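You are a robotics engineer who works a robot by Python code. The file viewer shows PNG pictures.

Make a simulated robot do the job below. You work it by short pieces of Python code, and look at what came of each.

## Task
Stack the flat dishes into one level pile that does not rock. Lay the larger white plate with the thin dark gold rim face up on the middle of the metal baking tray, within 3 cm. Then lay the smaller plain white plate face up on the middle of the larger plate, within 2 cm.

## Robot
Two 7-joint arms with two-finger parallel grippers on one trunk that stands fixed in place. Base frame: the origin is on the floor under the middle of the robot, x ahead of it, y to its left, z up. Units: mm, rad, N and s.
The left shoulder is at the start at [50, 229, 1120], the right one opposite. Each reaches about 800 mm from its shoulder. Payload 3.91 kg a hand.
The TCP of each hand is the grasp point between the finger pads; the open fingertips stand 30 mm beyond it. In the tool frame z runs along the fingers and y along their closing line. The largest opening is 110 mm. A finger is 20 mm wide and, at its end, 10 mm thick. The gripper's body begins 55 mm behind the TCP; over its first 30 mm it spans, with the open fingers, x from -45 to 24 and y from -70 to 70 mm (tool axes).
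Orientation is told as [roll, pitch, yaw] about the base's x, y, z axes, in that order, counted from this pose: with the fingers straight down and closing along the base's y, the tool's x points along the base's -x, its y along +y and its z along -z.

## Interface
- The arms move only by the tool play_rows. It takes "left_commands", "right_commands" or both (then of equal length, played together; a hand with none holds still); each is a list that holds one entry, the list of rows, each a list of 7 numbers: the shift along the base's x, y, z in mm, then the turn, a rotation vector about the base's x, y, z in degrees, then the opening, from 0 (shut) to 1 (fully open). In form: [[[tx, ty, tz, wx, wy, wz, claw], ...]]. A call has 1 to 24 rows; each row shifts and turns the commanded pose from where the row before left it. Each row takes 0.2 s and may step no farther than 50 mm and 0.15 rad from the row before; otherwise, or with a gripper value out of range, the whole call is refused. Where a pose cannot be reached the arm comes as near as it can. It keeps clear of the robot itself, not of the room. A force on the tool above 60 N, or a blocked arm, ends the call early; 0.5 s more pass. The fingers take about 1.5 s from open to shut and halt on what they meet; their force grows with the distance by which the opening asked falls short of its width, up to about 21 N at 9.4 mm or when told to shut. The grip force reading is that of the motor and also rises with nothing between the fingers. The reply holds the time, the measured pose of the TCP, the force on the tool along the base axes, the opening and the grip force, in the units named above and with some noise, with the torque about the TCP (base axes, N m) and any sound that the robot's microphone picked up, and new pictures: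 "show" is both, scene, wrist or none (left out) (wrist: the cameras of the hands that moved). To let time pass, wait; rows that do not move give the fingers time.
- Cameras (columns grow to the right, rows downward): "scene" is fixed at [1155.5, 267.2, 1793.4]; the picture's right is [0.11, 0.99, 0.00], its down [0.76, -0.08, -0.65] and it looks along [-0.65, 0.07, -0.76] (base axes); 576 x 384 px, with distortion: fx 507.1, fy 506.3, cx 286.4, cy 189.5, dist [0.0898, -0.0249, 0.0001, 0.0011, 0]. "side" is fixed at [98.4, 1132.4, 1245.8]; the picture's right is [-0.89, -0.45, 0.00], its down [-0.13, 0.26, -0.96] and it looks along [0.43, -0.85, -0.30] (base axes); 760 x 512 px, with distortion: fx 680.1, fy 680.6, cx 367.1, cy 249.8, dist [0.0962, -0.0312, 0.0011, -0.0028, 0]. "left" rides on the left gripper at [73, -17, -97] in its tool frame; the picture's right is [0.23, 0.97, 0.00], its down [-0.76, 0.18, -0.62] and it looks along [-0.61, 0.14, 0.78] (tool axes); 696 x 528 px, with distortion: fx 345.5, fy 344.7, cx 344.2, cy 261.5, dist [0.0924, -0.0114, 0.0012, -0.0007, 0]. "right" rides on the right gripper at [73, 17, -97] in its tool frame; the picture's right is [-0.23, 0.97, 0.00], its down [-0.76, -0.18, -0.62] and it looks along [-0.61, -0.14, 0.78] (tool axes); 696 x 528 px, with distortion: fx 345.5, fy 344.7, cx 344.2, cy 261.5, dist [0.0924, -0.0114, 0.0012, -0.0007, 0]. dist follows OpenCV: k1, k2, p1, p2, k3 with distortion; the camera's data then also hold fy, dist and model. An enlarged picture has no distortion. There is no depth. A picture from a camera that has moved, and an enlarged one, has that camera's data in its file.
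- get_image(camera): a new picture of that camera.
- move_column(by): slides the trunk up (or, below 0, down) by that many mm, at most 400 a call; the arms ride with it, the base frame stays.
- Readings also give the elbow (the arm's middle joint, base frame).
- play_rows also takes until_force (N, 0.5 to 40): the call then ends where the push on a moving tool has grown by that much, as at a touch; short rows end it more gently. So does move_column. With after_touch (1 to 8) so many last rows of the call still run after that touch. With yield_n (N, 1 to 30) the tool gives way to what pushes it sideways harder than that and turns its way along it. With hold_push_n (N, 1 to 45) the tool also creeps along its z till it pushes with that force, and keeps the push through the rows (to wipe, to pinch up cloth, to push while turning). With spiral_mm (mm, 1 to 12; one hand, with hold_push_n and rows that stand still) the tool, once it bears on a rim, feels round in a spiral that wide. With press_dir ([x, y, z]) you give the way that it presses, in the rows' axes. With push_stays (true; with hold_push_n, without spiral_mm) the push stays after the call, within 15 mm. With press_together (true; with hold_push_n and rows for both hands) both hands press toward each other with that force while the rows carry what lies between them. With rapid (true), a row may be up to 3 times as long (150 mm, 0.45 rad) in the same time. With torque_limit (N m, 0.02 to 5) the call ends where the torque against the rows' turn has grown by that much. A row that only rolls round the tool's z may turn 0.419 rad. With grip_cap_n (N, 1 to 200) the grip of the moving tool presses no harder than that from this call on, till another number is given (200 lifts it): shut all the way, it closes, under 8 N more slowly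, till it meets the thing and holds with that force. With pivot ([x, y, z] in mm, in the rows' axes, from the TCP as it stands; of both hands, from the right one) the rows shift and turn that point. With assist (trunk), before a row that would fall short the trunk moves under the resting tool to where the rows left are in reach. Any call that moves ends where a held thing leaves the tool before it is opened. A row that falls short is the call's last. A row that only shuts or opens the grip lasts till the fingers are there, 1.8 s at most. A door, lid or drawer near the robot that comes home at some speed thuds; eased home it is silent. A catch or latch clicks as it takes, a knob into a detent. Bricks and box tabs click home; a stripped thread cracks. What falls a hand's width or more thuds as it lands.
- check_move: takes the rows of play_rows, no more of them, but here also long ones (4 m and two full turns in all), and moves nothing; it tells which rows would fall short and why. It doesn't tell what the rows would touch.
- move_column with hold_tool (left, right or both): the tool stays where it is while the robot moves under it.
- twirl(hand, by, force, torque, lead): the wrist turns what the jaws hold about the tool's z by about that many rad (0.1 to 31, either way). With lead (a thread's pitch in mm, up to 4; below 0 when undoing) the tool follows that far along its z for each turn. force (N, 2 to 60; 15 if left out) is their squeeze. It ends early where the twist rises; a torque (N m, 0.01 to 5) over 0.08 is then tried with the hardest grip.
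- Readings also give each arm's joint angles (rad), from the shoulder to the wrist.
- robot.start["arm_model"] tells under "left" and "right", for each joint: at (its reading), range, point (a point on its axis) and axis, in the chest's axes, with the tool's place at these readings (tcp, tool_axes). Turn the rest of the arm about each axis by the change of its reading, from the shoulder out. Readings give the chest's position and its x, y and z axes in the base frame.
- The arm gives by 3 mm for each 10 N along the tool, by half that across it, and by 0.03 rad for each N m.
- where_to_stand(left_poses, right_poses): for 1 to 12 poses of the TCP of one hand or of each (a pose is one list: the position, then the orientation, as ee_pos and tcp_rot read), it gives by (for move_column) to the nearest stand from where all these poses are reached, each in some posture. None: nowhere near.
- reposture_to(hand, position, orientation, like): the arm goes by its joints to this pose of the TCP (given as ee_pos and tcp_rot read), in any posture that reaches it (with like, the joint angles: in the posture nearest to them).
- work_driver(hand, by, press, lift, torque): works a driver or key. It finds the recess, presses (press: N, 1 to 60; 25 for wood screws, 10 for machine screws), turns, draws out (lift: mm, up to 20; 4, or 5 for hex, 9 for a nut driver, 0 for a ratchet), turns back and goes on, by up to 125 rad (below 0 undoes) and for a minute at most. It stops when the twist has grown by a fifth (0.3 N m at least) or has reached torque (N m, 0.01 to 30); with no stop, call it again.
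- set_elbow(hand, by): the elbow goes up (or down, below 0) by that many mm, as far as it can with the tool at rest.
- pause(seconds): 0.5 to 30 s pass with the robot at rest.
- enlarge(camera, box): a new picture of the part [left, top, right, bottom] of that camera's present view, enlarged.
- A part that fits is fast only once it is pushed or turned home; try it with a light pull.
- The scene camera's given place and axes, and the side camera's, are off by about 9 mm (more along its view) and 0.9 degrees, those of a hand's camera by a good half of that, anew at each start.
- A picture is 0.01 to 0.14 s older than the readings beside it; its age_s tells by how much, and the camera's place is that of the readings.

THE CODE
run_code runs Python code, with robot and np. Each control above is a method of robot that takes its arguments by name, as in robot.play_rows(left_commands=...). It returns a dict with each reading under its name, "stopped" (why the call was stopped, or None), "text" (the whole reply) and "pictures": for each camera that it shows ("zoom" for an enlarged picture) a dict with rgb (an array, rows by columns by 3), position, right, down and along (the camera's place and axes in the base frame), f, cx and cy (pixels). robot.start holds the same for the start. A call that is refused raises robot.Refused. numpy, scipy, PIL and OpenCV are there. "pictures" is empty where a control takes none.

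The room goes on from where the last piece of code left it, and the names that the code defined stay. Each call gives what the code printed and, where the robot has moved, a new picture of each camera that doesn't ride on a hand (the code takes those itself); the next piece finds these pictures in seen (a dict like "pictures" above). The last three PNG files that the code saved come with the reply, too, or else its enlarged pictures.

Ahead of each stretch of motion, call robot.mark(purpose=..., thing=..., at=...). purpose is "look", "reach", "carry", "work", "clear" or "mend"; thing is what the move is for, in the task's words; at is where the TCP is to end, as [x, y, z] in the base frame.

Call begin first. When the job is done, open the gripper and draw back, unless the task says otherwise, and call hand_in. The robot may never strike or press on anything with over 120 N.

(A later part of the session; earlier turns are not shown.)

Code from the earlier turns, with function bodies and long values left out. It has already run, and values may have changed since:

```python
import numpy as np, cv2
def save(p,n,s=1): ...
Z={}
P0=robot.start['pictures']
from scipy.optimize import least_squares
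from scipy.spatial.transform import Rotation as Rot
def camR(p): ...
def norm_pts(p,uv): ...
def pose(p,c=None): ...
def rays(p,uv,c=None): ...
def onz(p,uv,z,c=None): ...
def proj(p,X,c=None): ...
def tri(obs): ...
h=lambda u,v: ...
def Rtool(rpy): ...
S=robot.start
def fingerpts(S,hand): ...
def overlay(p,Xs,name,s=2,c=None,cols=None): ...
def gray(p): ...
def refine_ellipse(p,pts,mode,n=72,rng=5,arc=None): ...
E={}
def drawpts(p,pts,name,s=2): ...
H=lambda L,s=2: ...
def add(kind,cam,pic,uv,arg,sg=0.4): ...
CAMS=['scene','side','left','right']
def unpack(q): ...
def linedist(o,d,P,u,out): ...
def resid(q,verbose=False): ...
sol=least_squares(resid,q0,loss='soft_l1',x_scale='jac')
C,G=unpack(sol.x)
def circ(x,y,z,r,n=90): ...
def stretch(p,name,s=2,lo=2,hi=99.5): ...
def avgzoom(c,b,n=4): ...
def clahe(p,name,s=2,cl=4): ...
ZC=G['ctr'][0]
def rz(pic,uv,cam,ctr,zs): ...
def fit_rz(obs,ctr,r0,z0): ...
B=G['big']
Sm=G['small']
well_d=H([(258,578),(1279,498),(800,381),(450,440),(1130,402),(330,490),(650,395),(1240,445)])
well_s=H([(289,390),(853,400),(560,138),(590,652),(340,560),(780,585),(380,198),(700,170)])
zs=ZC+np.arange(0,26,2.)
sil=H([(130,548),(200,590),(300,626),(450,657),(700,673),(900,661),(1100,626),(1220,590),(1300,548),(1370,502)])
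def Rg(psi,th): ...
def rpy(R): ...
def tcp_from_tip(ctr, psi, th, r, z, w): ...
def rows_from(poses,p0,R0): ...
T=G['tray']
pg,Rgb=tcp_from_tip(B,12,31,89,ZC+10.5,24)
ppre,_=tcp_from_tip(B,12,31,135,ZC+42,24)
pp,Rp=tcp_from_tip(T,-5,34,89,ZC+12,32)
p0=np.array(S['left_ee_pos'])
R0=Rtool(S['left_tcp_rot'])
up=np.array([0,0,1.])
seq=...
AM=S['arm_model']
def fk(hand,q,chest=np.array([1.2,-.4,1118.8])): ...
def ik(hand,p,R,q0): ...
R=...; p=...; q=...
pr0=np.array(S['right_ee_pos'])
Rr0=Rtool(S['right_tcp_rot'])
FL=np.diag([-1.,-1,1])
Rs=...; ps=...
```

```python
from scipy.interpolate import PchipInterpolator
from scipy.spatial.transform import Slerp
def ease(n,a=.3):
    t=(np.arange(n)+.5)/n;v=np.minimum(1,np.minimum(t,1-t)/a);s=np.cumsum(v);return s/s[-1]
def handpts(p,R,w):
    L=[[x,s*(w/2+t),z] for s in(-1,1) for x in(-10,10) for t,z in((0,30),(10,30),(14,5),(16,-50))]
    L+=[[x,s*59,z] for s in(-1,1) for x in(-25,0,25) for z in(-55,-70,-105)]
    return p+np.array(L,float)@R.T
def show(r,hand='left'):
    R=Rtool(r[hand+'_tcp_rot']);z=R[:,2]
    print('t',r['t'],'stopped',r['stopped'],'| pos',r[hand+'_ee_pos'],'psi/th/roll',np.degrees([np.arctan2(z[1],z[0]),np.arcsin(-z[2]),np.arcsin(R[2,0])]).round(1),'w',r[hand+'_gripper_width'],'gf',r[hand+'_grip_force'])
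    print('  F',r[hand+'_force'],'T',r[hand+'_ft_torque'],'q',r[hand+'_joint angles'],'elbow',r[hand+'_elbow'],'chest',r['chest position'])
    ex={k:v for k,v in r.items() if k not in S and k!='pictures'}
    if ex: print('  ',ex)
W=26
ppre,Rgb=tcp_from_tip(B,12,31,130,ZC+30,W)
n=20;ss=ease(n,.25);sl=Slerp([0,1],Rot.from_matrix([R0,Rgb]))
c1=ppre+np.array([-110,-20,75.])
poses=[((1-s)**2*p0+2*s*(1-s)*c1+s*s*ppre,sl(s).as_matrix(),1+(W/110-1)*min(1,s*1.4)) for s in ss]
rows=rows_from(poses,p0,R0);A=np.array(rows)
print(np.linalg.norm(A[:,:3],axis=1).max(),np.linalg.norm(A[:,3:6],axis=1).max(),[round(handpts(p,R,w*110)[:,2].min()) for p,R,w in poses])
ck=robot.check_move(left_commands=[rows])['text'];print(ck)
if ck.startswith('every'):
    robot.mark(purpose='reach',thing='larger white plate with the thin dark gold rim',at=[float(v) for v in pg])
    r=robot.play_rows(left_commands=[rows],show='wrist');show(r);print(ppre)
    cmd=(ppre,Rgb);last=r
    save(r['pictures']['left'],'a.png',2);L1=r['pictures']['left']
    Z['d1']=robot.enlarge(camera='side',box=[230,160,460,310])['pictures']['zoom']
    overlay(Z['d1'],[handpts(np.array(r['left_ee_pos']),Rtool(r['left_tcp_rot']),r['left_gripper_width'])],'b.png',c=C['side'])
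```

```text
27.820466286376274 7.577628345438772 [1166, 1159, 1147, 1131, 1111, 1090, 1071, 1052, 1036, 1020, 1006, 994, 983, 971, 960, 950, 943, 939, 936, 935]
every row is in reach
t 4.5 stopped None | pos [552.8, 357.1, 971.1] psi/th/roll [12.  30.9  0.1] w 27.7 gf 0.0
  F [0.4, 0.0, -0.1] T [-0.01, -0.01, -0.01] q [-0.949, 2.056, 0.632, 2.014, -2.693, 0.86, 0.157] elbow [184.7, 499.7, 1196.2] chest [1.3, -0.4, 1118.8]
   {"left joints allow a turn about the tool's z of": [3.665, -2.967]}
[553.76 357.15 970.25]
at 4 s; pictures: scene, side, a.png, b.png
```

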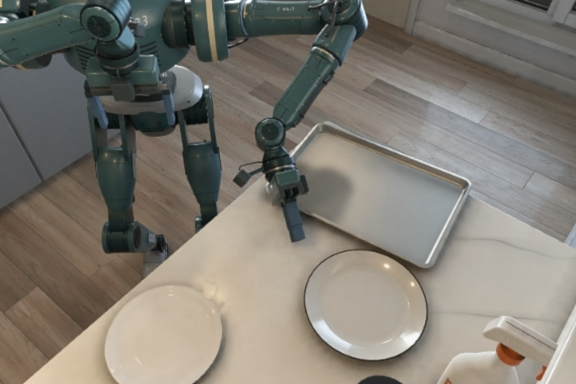

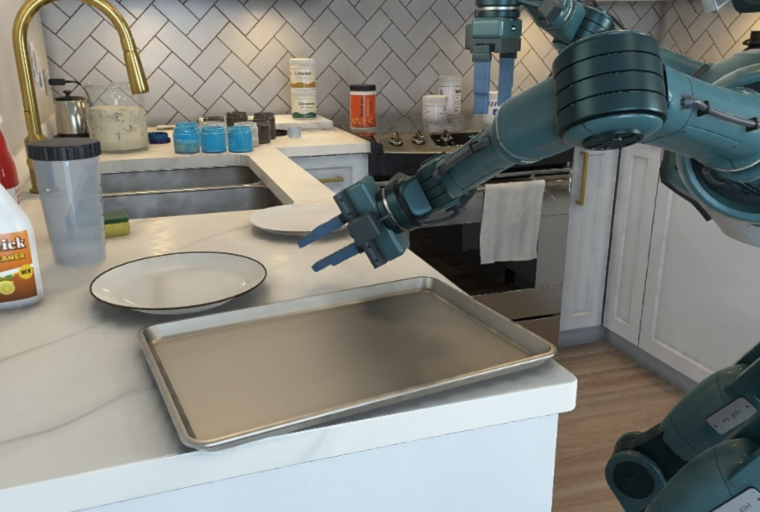

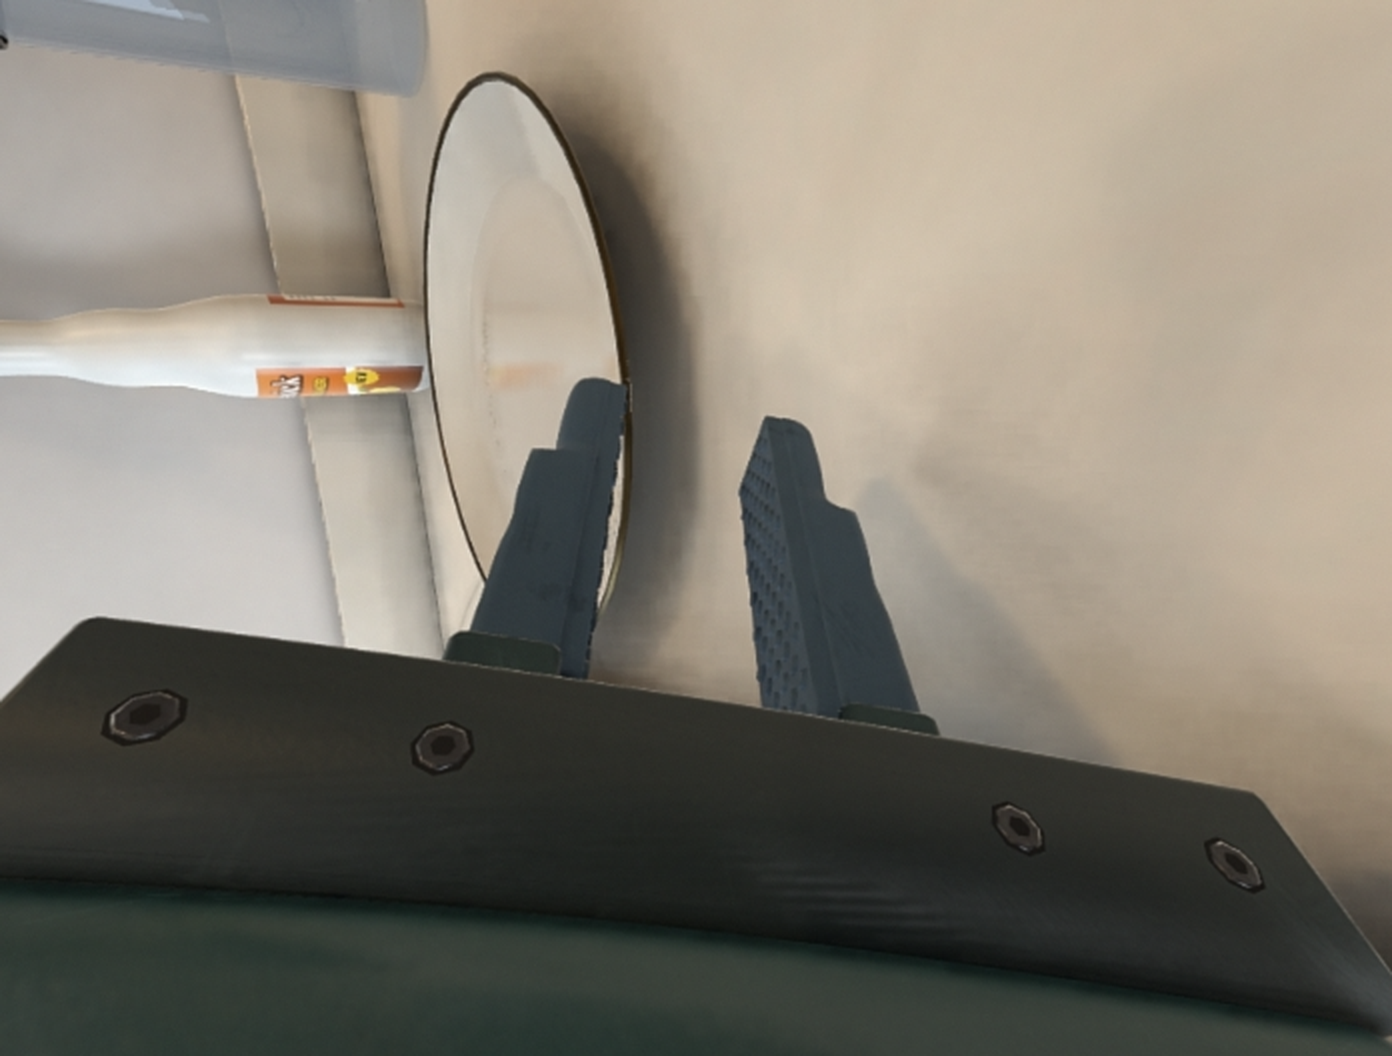

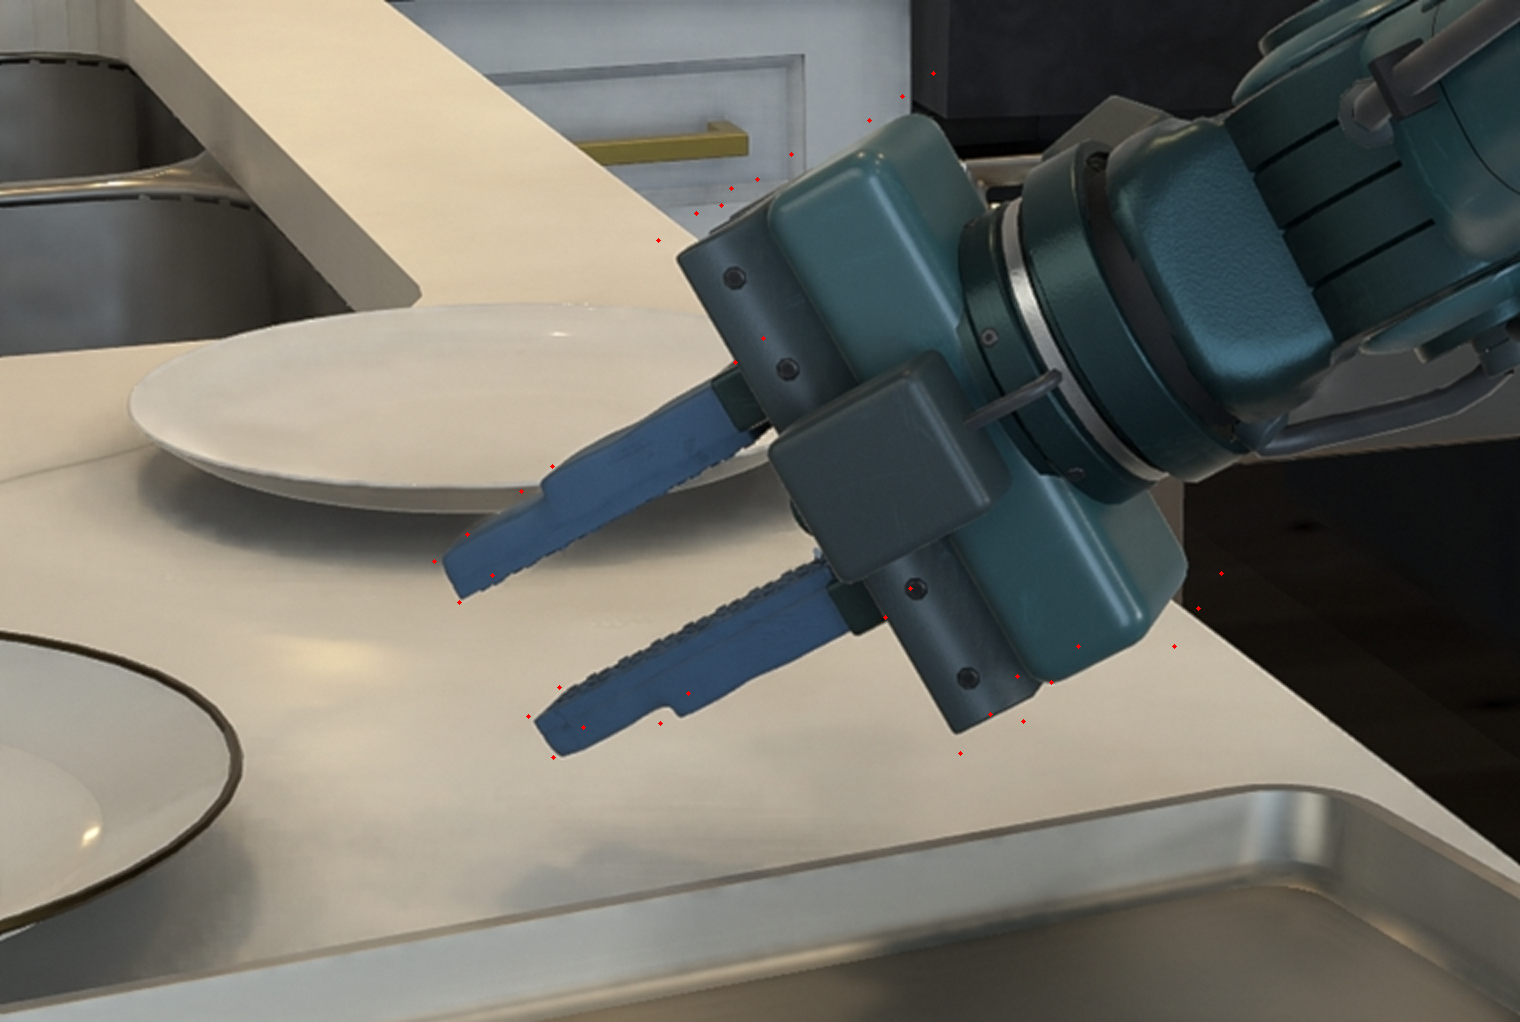

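```python
print(last['text'])
Z['s_big3']=robot.enlarge(camera='scene',box=[275,205,455,368])['pictures']['zoom']
Z['d_big3']=robot.enlarge(camera='side',box=[80,225,280,335])['pictures']['zoom']
X=onz(seen['scene'],[(304,298),(427,310),(360,249),(370,360)],B[2],C['scene']);c0=X.mean(0);print(c0)
def auto_rim(p,cam,c,mode,rng=8,n=36):
    uv=proj(p,circ(*c,40),C[cam]);e=refine_ellipse(p,uv,mode,rng=rng);return refine_ellipse(p,e,mode,n=n,rng=4)
E['s_big3']=auto_rim(Z['s_big3'],'scene',[*c0,B[3]],'dark')
E['d_big3']=auto_rim(Z['d_big3'],'side',[*c0,B[3]],'dark',rng=10)
Lr=H([(495,76),(450,115),(430,200),(427,330),(445,470),(480,570),(545,120),(590,210),(620,320),(628,480),(612,590)])
def circres(pic,uv,c,q,f):
    o,d=rays(pic,uv,c);x,y,z,R=q;t=(z-o[2])/d[:,2];X=o+d*t[:,None];v=X-[x,y,z];rr=np.linalg.norm(v,axis=1);v/=rr[:,None]
    u=np.c_[-v[:,1],v[:,0],0*rr];n=np.cross(d,u);n/=np.linalg.norm(n,axis=1)[:,None]
    return (rr-R)*np.abs((n*v).sum(1))/t*f
fl1=fingerpts(last,'left')
add('pt','side',Z['d1'],H([(461,600),(441,561),(534,720),(559,758)]),fl1[[0,2,4,6]],.5)
def res2(q):
    Cc,_=unpack(q);c=[q[42],q[43],q[26],q[27]]
    return np.r_[resid(q[:42]),circres(Z['s_big3'],E['s_big3'],Cc['scene'],c,507)/.5,circres(Z['d_big3'],E['d_big3'],Cc['side'],c,680)/.5,circres(L1,Lr,Cc['left'],c,345)/1.,
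      (proj(L1,fl1[[5,4,1]],Cc['left'])-H([(766,416),(739,488),(626,385)])).ravel()/2]
sol2=least_squares(res2,np.r_[sol.x,c0[:2]],loss='soft_l1',x_scale='jac');C,G=unpack(sol2.x);print(G,sol2.x[42:]);print(sol2.fun[-17:])
for c in CAMS: print(c,C[c][:3],np.degrees(C[c][3:]))
B=np.r_[sol2.x[42:],G['big'][2:]];Sm=G['small'];T=G['tray'];ZC=G['ctr'][0]
def traypts(T):
    x,y,z,yaw,a,b=T;ea=np.array([np.cos(yaw),np.sin(yaw),0]);eb=np.array([-np.sin(yaw),np.cos(yaw),0]);t=np.linspace(-.9,.9,12)[:,None]
    return np.array([x,y,z])+np.vstack([s*a*ea+t*b*eb for s in(-1,1)]+[s*b*eb+t*a*ea for s in(-1,1)])
overlay(seen['scene'],[circ(*B,30),circ(*Sm,30),traypts(T),fl1],'a.png',c=C['scene'])
overlay(L1,[circ(*B,60),fl1],'b.png',c=C['left'])
```

```text
t: 4.5
left_ee_pos: [552.8, 357.1, 971.1]
left_tcp_rot: [-1.031, 0.001, 1.781]
left_force: [0.4, 0.0, -0.1]
left_ft_torque: [-0.01, -0.01, -0.01]
left_gripper_width: 27.7
left_grip_force: 0.0
left_joint angles: [-0.949, 2.056, 0.632, 2.014, -2.693, 0.86, 0.157]
left_elbow: [184.7, 499.7, 1196.2]
right_ee_pos: [408.2, 77.3, 1164.0]
right_tcp_rot: [0.0, 0.001, 0.0]
right_force: [-0.1, -0.8, -0.3]
right_ft_torque: [-0.01, 0.03, 0.0]
right_gripper_width: 110.3
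right_grip_force: 0.0
right_joint angles: [1.962, -0.061, -1.29, 1.192, -1.281, 1.936, -1.78]
right_elbow: [333.7, -192.1, 1240.2]
left joints allow a turn about the tool's z of: [3.665, -2.967]
trunk travel left (down, up): [-340.0, 163.0]
chest position: [1.3, -0.4, 1118.8]
chest axes: [[1.0, 0.0, -0.0001], [0.0, 1.0, 0.0], [0.0001, 0.0, 1.0]]
[711.52 467.68 937.43]
{'big': array([699.65, 389.53, 937.41, 110.96]), 'small': array([739.23, 108.75, 933.  ,  99.54]), 'tray': array([431.58, 534.62, 928.97,   0.93, 193.28, 132.27]), 'ctr': array([913.46,   0.78, 187.07, 482.45])} [708.86 470.25]
[-0.53 -0.43 -0.72 -0.28  1.03  0.03 -2.12 -0.71  0.93 -0.1   0.67 -1.12 -0.6  -1.    0.57  0.85  0.06]
scene [ 6.82 -3.57 18.71] [-0.27  0.17 -0.45]
side [-0.63 -0.01  2.51] [-0.17  0.19  0.36]
left [-0.39 -2.26 -0.18] [ 0.35  0.27 -0.09]
right [ 5.88 -3.13  7.95] [-0.22 -0.05  0.52]
at 4 s; pictures: a.png, b.png
```

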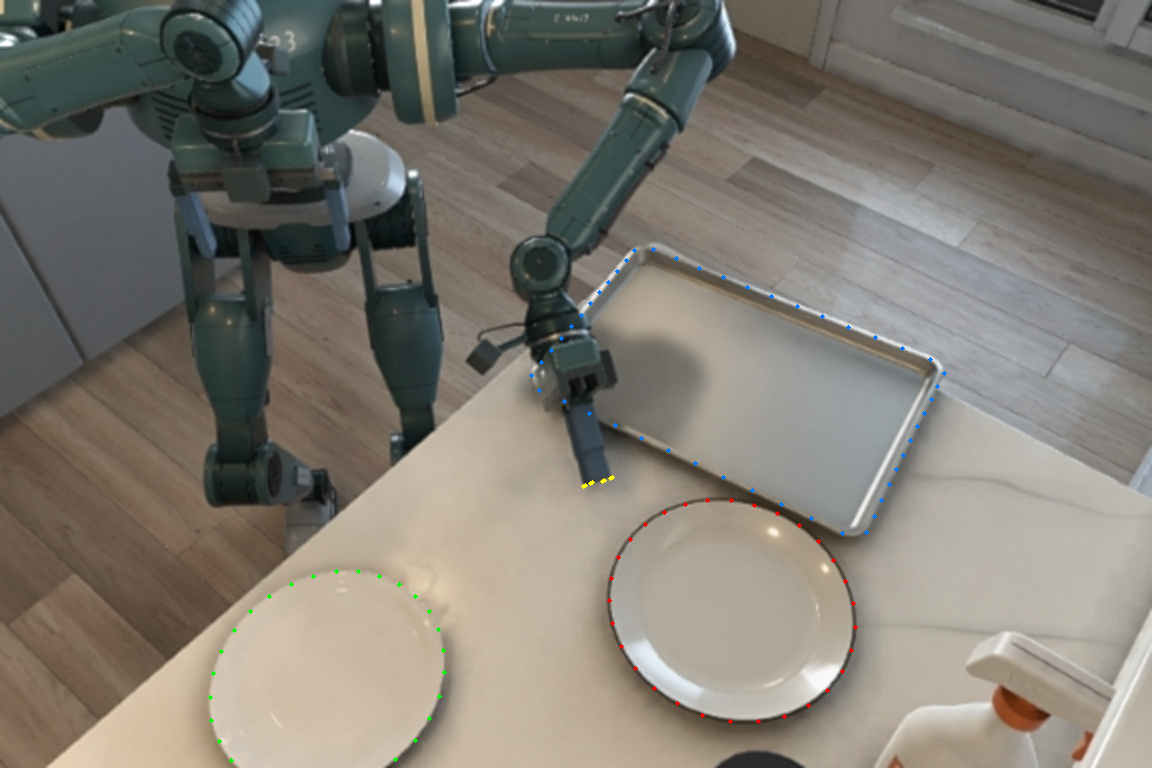

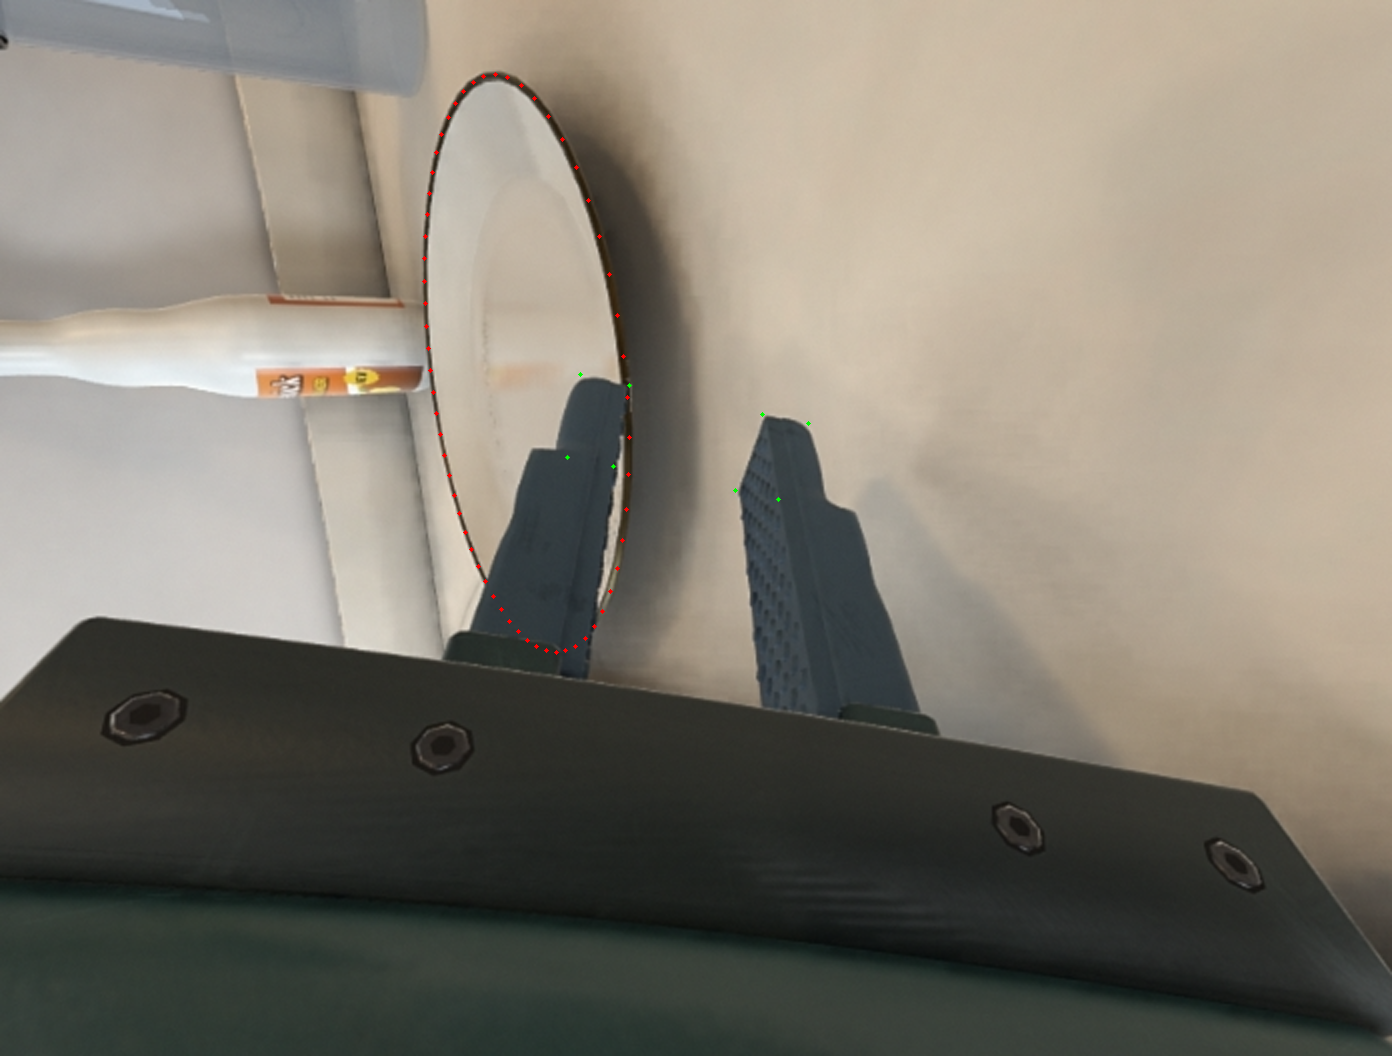

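```python
def seg(a,b,n,w0,w1=None,ea=.35,ctrl=None):
    w1=w0 if w1 is None else w1
    sl=Slerp([0,1],Rot.from_matrix([a[1],b[1]]));ss=ease(n,ea) if ea else np.arange(1,n+1)/n
    P=lambda s:a[0]+(b[0]-a[0])*s if ctrl is None else (1-s)**2*a[0]+2*s*(1-s)*ctrl+s*s*b[0]
    return [(P(s),sl(min(s,1)).as_matrix(),(w0+(w1-w0)*s)/110) for s in ss]
def meas(r): return np.array(r['left_ee_pos']),Rtool(r['left_tcp_rot'])
def play(poses,**k):
    global cmd,last
    rows=rows_from(poses,*cmd)
    ck=robot.check_move(left_commands=[rows])['text']
    if not ck.startswith('every'): print(ck);raise Exception('not in reach')
    r=robot.play_rows(left_commands=[rows],**k);last=r;show(r)
    cmd=poses[-1][:2] if r['stopped'] is None else meas(r)
    print('  aim',poses[-1][0],'err',meas(r)[0]-poses[-1][0]);return r
def tipstate(r,ctr):
    p,R=meas(r);t=p+R@np.array([0,r['left_gripper_width']/2,30]);o=t+10*R[:,1]
    print('  lower tip r',np.linalg.norm(t[:2]-ctr[:2]).round(1),'z',(t[2]-ZC).round(1),'outer z',(o[2]-ZC).round(1),'lateral',((np.r_[ctr[:2],0]-t)@R[:,0]).round(1))
PSB=34
pre=tcp_from_tip(B,PSB,29,119,ZC+18,27.7);gb=tcp_from_tip(B,PSB,29,89.5,ZC+9.5,27.7)
robot.mark(purpose='reach',thing='larger white plate with the thin dark gold rim',at=[float(v) for v in gb[0]])
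r=play(seg(cmd,pre,6,W,ctrl=(cmd[0]+pre[0])/2+4*up),show='wrist');tipstate(r,B)
L2=r['pictures']['left'];overlay(L2,[circ(*B,60),fingerpts(r,'left'),circ(B[0],B[1],ZC,70.5,40)],'a.png',c=C['left'])
Z['d2']=robot.enlarge(camera='side',box=[190,215,350,320])['pictures']['zoom']
overlay(Z['d2'],[circ(*B,60),fingerpts(r,'left')],'b.png',c=C['side'])
```

```text
t 6.2 stopped None | pos [593.3, 393.5, 958.2] psi/th/roll [34.  29.   0.1] w 27.7 gf 0.0
  F [-0.7, 0.4, 0.9] T [-0.03, 0.01, 0.02] q [-1.045, 2.334, 0.597, 1.77, -2.548, 1.068, 0.456] elbow [252.6, 445.7, 1216.9] chest [1.3, -0.4, 1118.8]
   {"left joints allow a turn about the tool's z of": [3.665, -2.618]}
  aim [594.02 392.79 958.12] err [-0.72  0.71  0.08]
  lower tip r 119.2 z 18.1 outer z 9.3 lateral 0.0
at 6 s; pictures: scene, side, a.png, b.png
```

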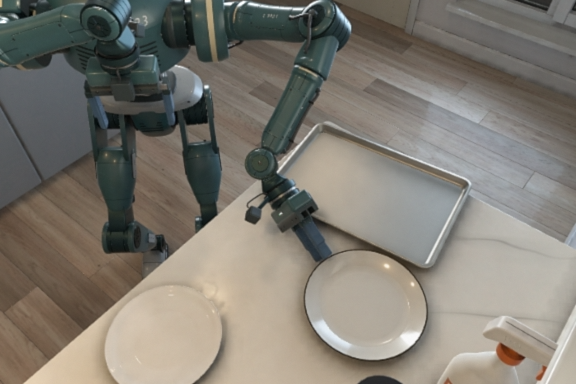

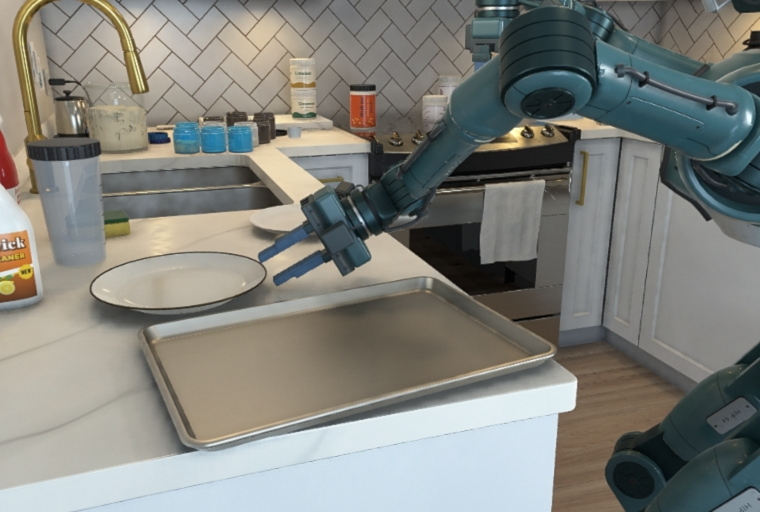

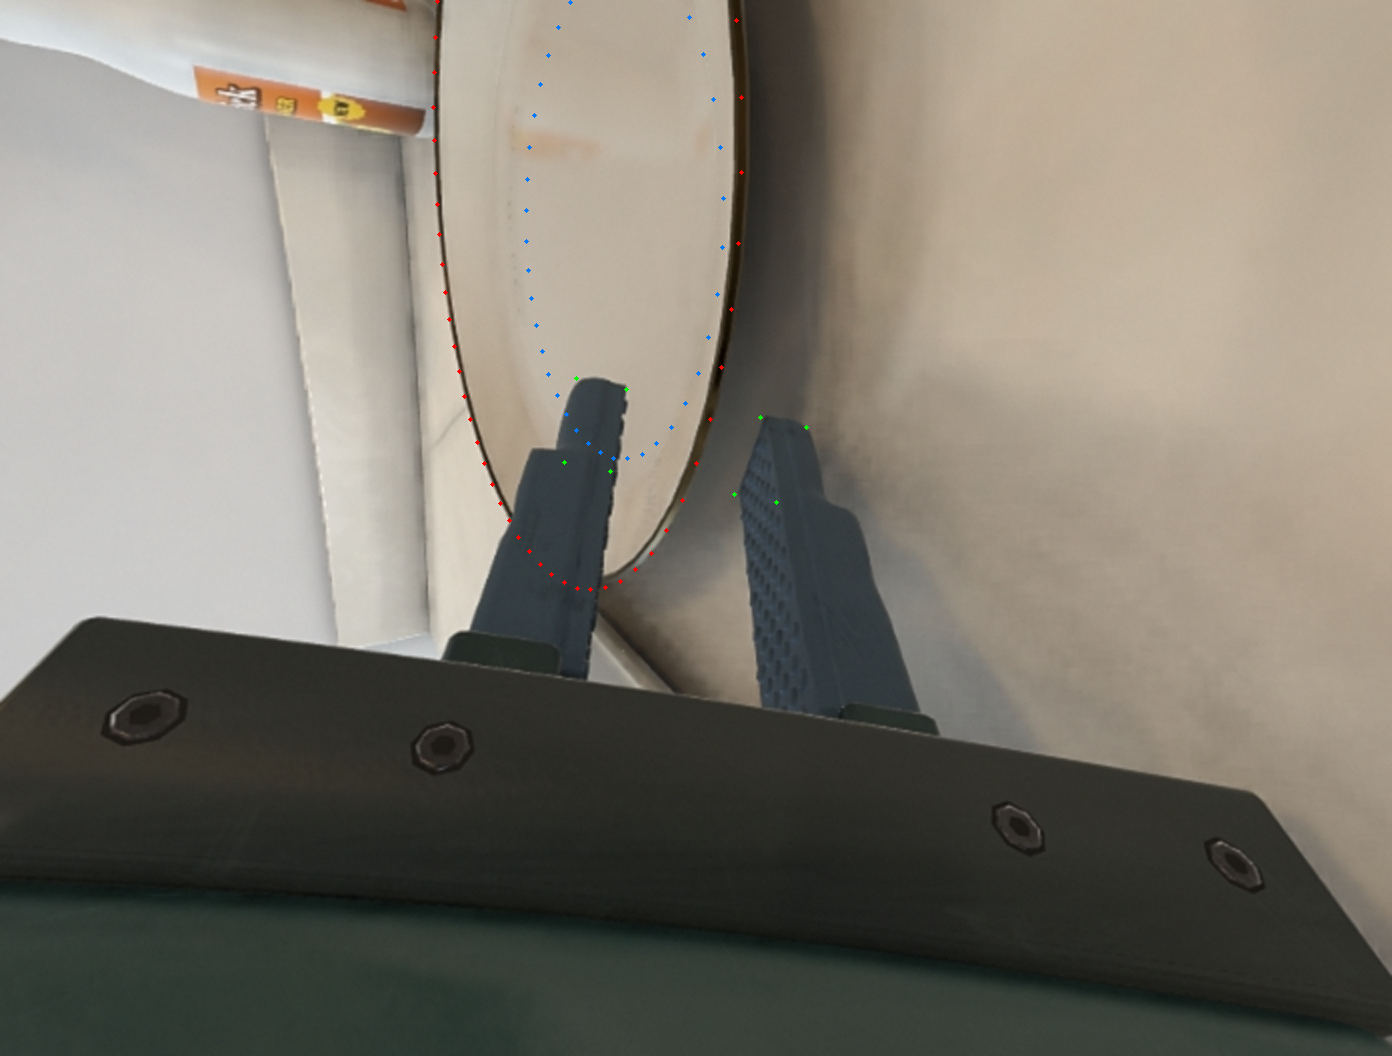

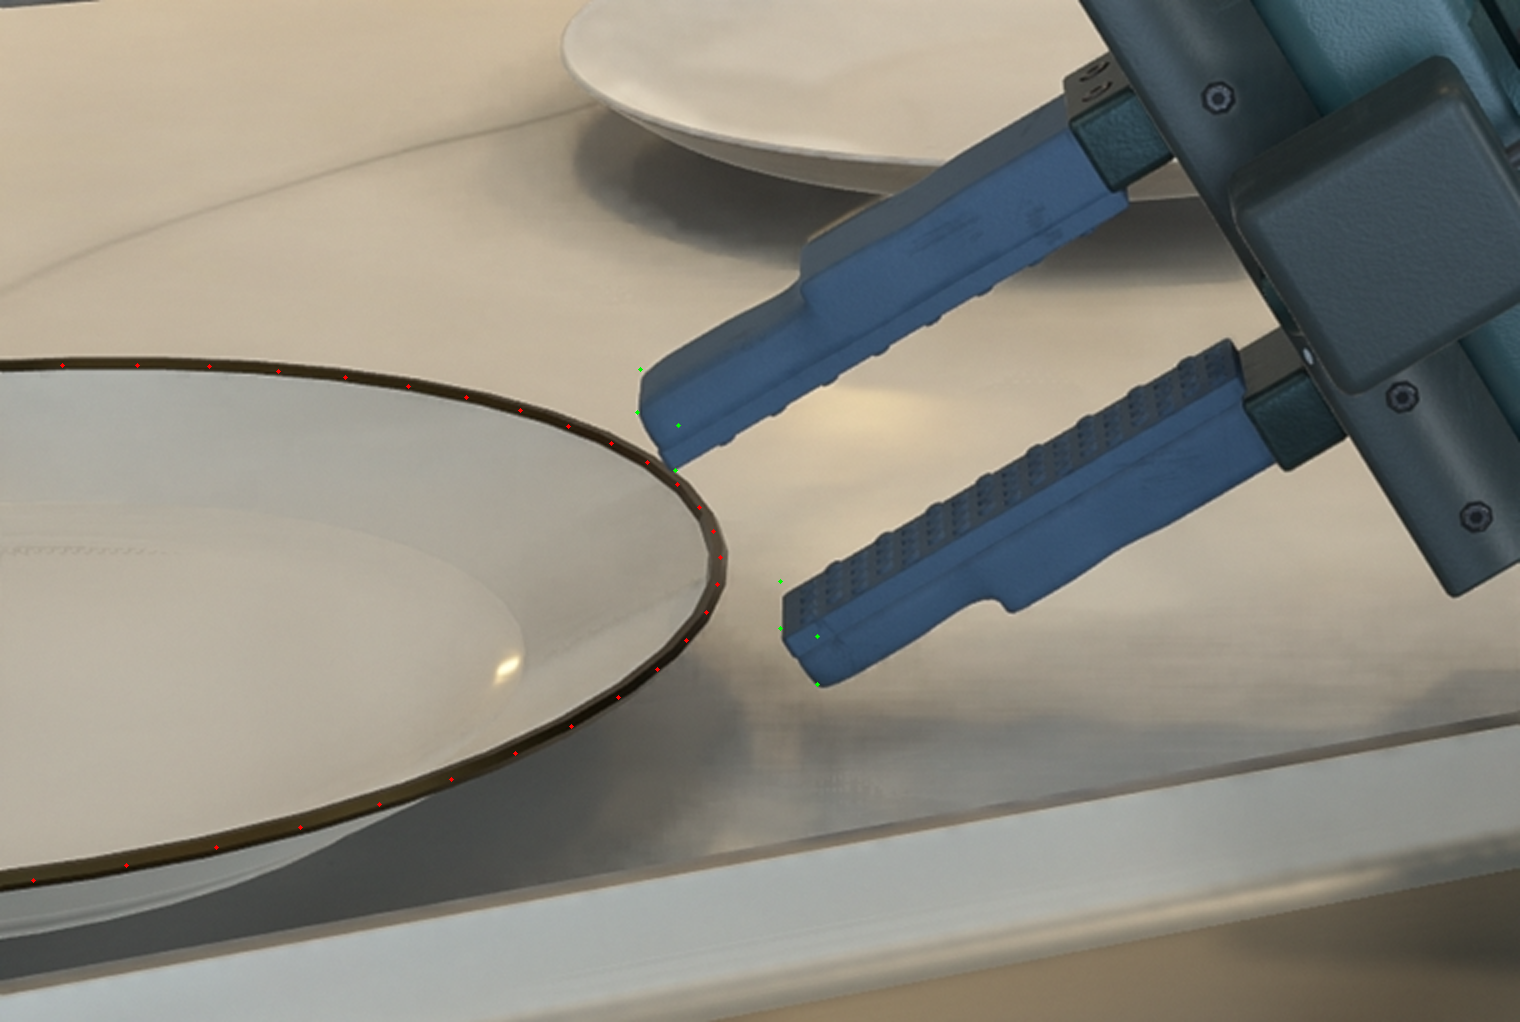

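```python
r=play(seg(cmd,gb,7,W,ea=.25),until_force=3,show='wrist');tipstate(r,B)
def look(r,box,extra,sbox=None):
    global Lp,Dp,Sp
    Lp=r['pictures']['left'] if 'left' in r['pictures'] else robot.get_image(camera='left')['pictures']['left']
    overlay(Lp,extra+[fingerpts(r,'left')],'a.png',c=C['left'])
    Dp=robot.enlarge(camera='side',box=box)['pictures']['zoom']
    overlay(Dp,extra+[fingerpts(r,'left')],'b.png',c=C['side'])
    if sbox:
        Sp=robot.enlarge(camera='scene',box=sbox)['pictures']['zoom']
        overlay(Sp,extra+[fingerpts(r,'left')],'c.png',c=C['scene'])
look(r,[80,180,380,340],[circ(*B,60)])
```

```text
t 8.1 stopped None | pos [618.7, 408.9, 949.3] psi/th/roll [34.  29.   0.1] w 27.6 gf 0.0
  F [-0.4, -0.2, 0.3] T [0.03, 0.03, -0.03] q [-1.1, 2.365, 0.602, 1.637, -2.536, 0.979, 0.433] elbow [261.3, 438.9, 1209.4] chest [1.1, -0.4, 1118.8]
   {"left joints allow a turn about the tool's z of": [3.665, -2.618]}
  aim [618.48 409.29 949.62] err [ 0.22 -0.39 -0.32]
  lower tip r 89.5 z 9.2 outer z 0.5 lateral -1.4
at 8 s; pictures: scene, side, a.png, b.png
```

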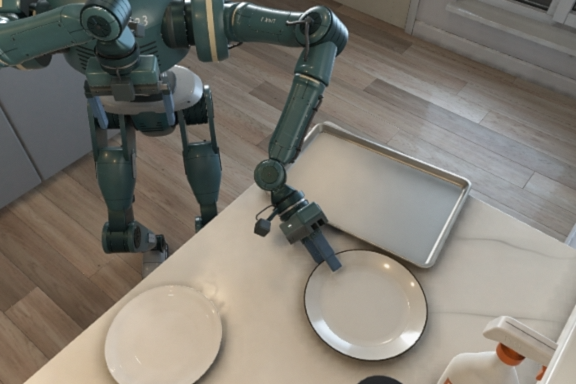

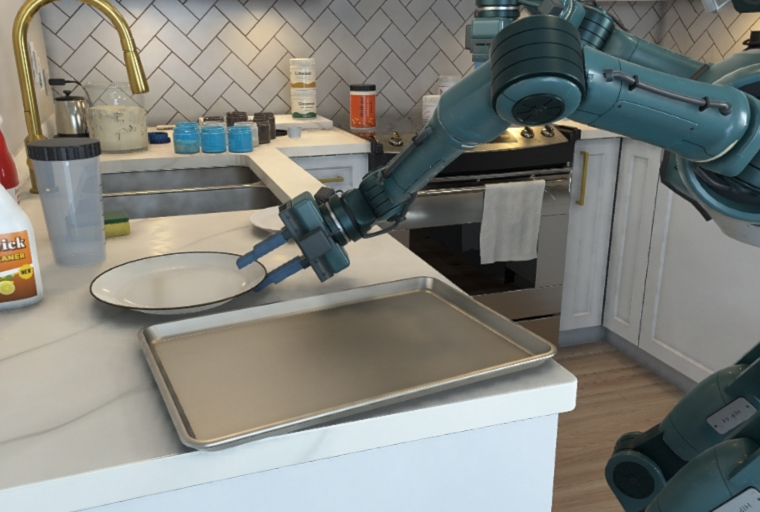

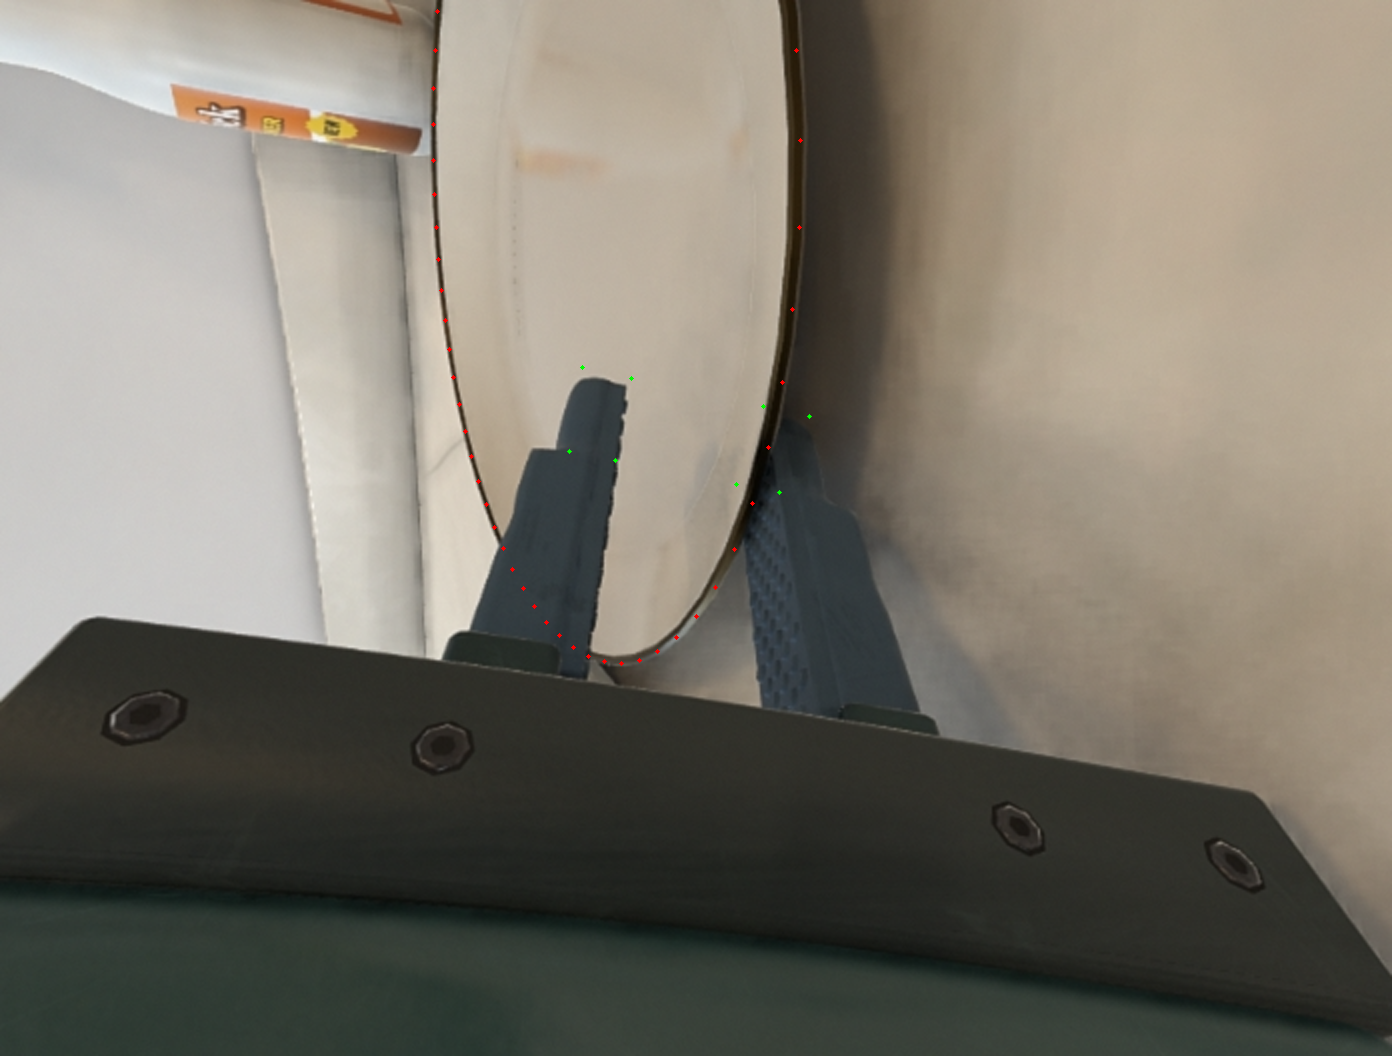

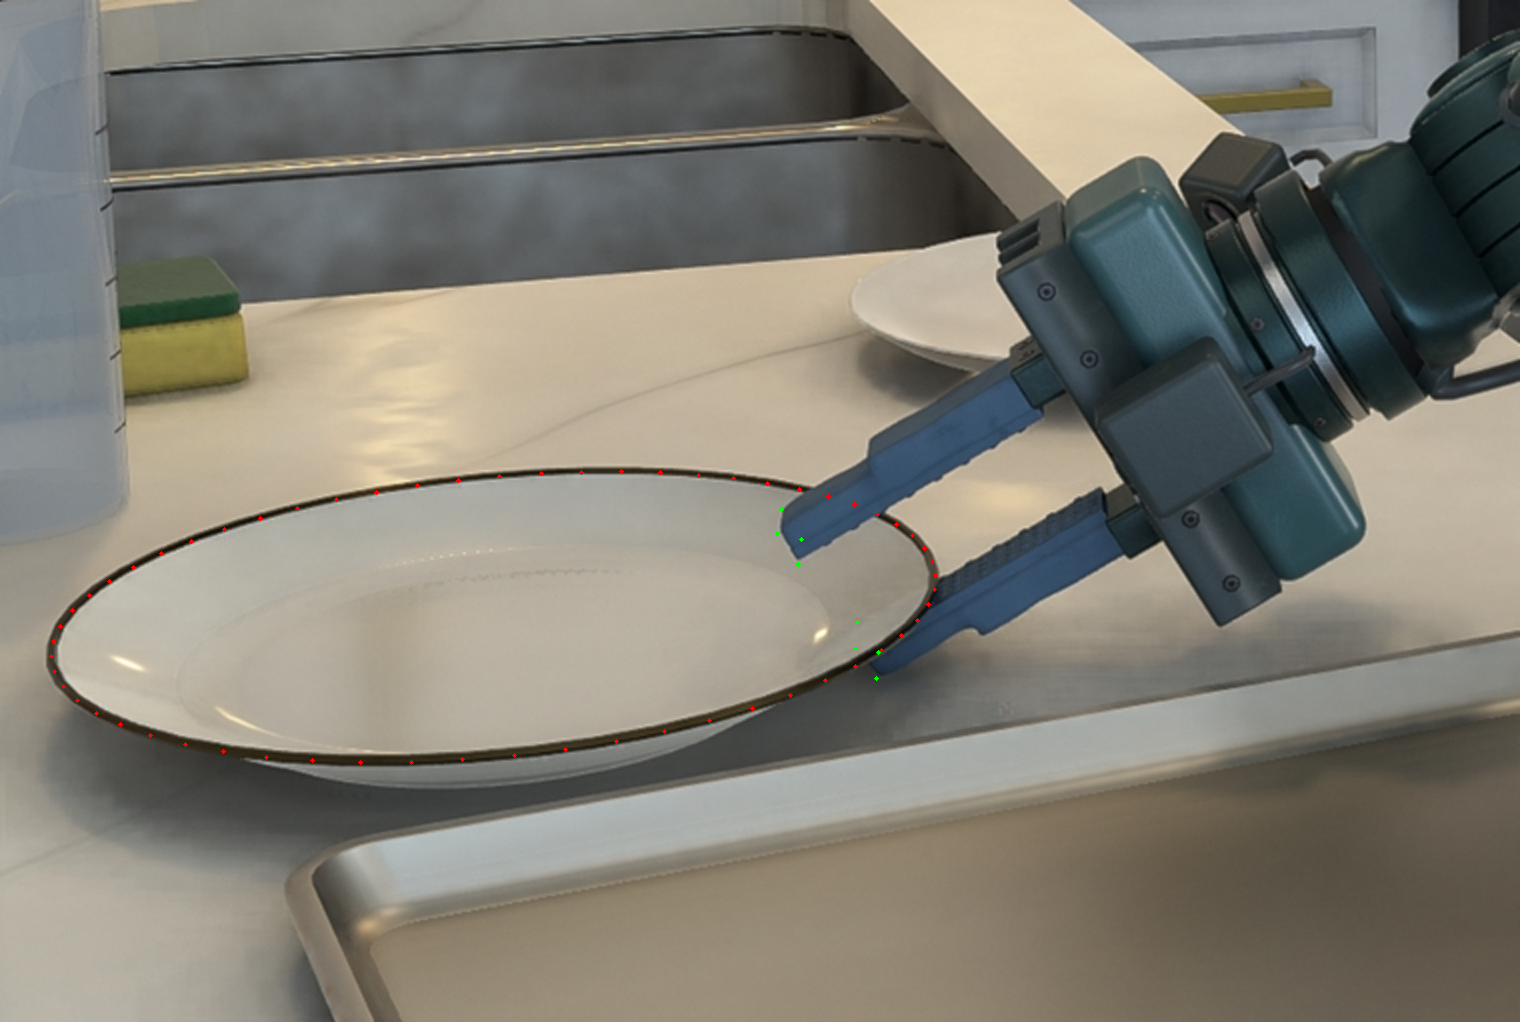

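```python
r=play([(*cmd,0)]*3,show='wrist');tipstate(r,B)
print([l for l in r['text'].split('\n') if 'mean' in l or 'sound' in l])
look(r,[80,180,380,340],[circ(*B,60)],[275,205,455,368])
```

```text
t 10.0 stopped None | pos [618.7, 409.3, 949.1] psi/th/roll [33.7 29.8  0.2] w 2.8 gf 20.8
  F [-0.3, -0.4, -0.3] T [-0.23, 0.34, -0.01] q [-1.094, 2.365, 0.602, 1.635, -2.519, 0.972, 0.419] elbow [261.4, 438.7, 1210.8] chest [1.6, -0.2, 1118.8]
   {'left_mean force': [-0.06, -0.23, -0.35], 'right_mean force': [0.1, -0.09, -0.11], "left joints allow a turn about the tool's z of": [3.665, -2.618]}
  aim [618.48 409.29 949.62] err [ 0.22  0.01 -0.52]
  lower tip r 83.5 z 19.5 outer z 10.8 lateral -3.3
['left_mean force: [-0.06, -0.23, -0.35]', 'right_mean force: [0.1, -0.09, -0.11]']
at 10 s; pictures: scene, side, a.png, b.png, c.png
```

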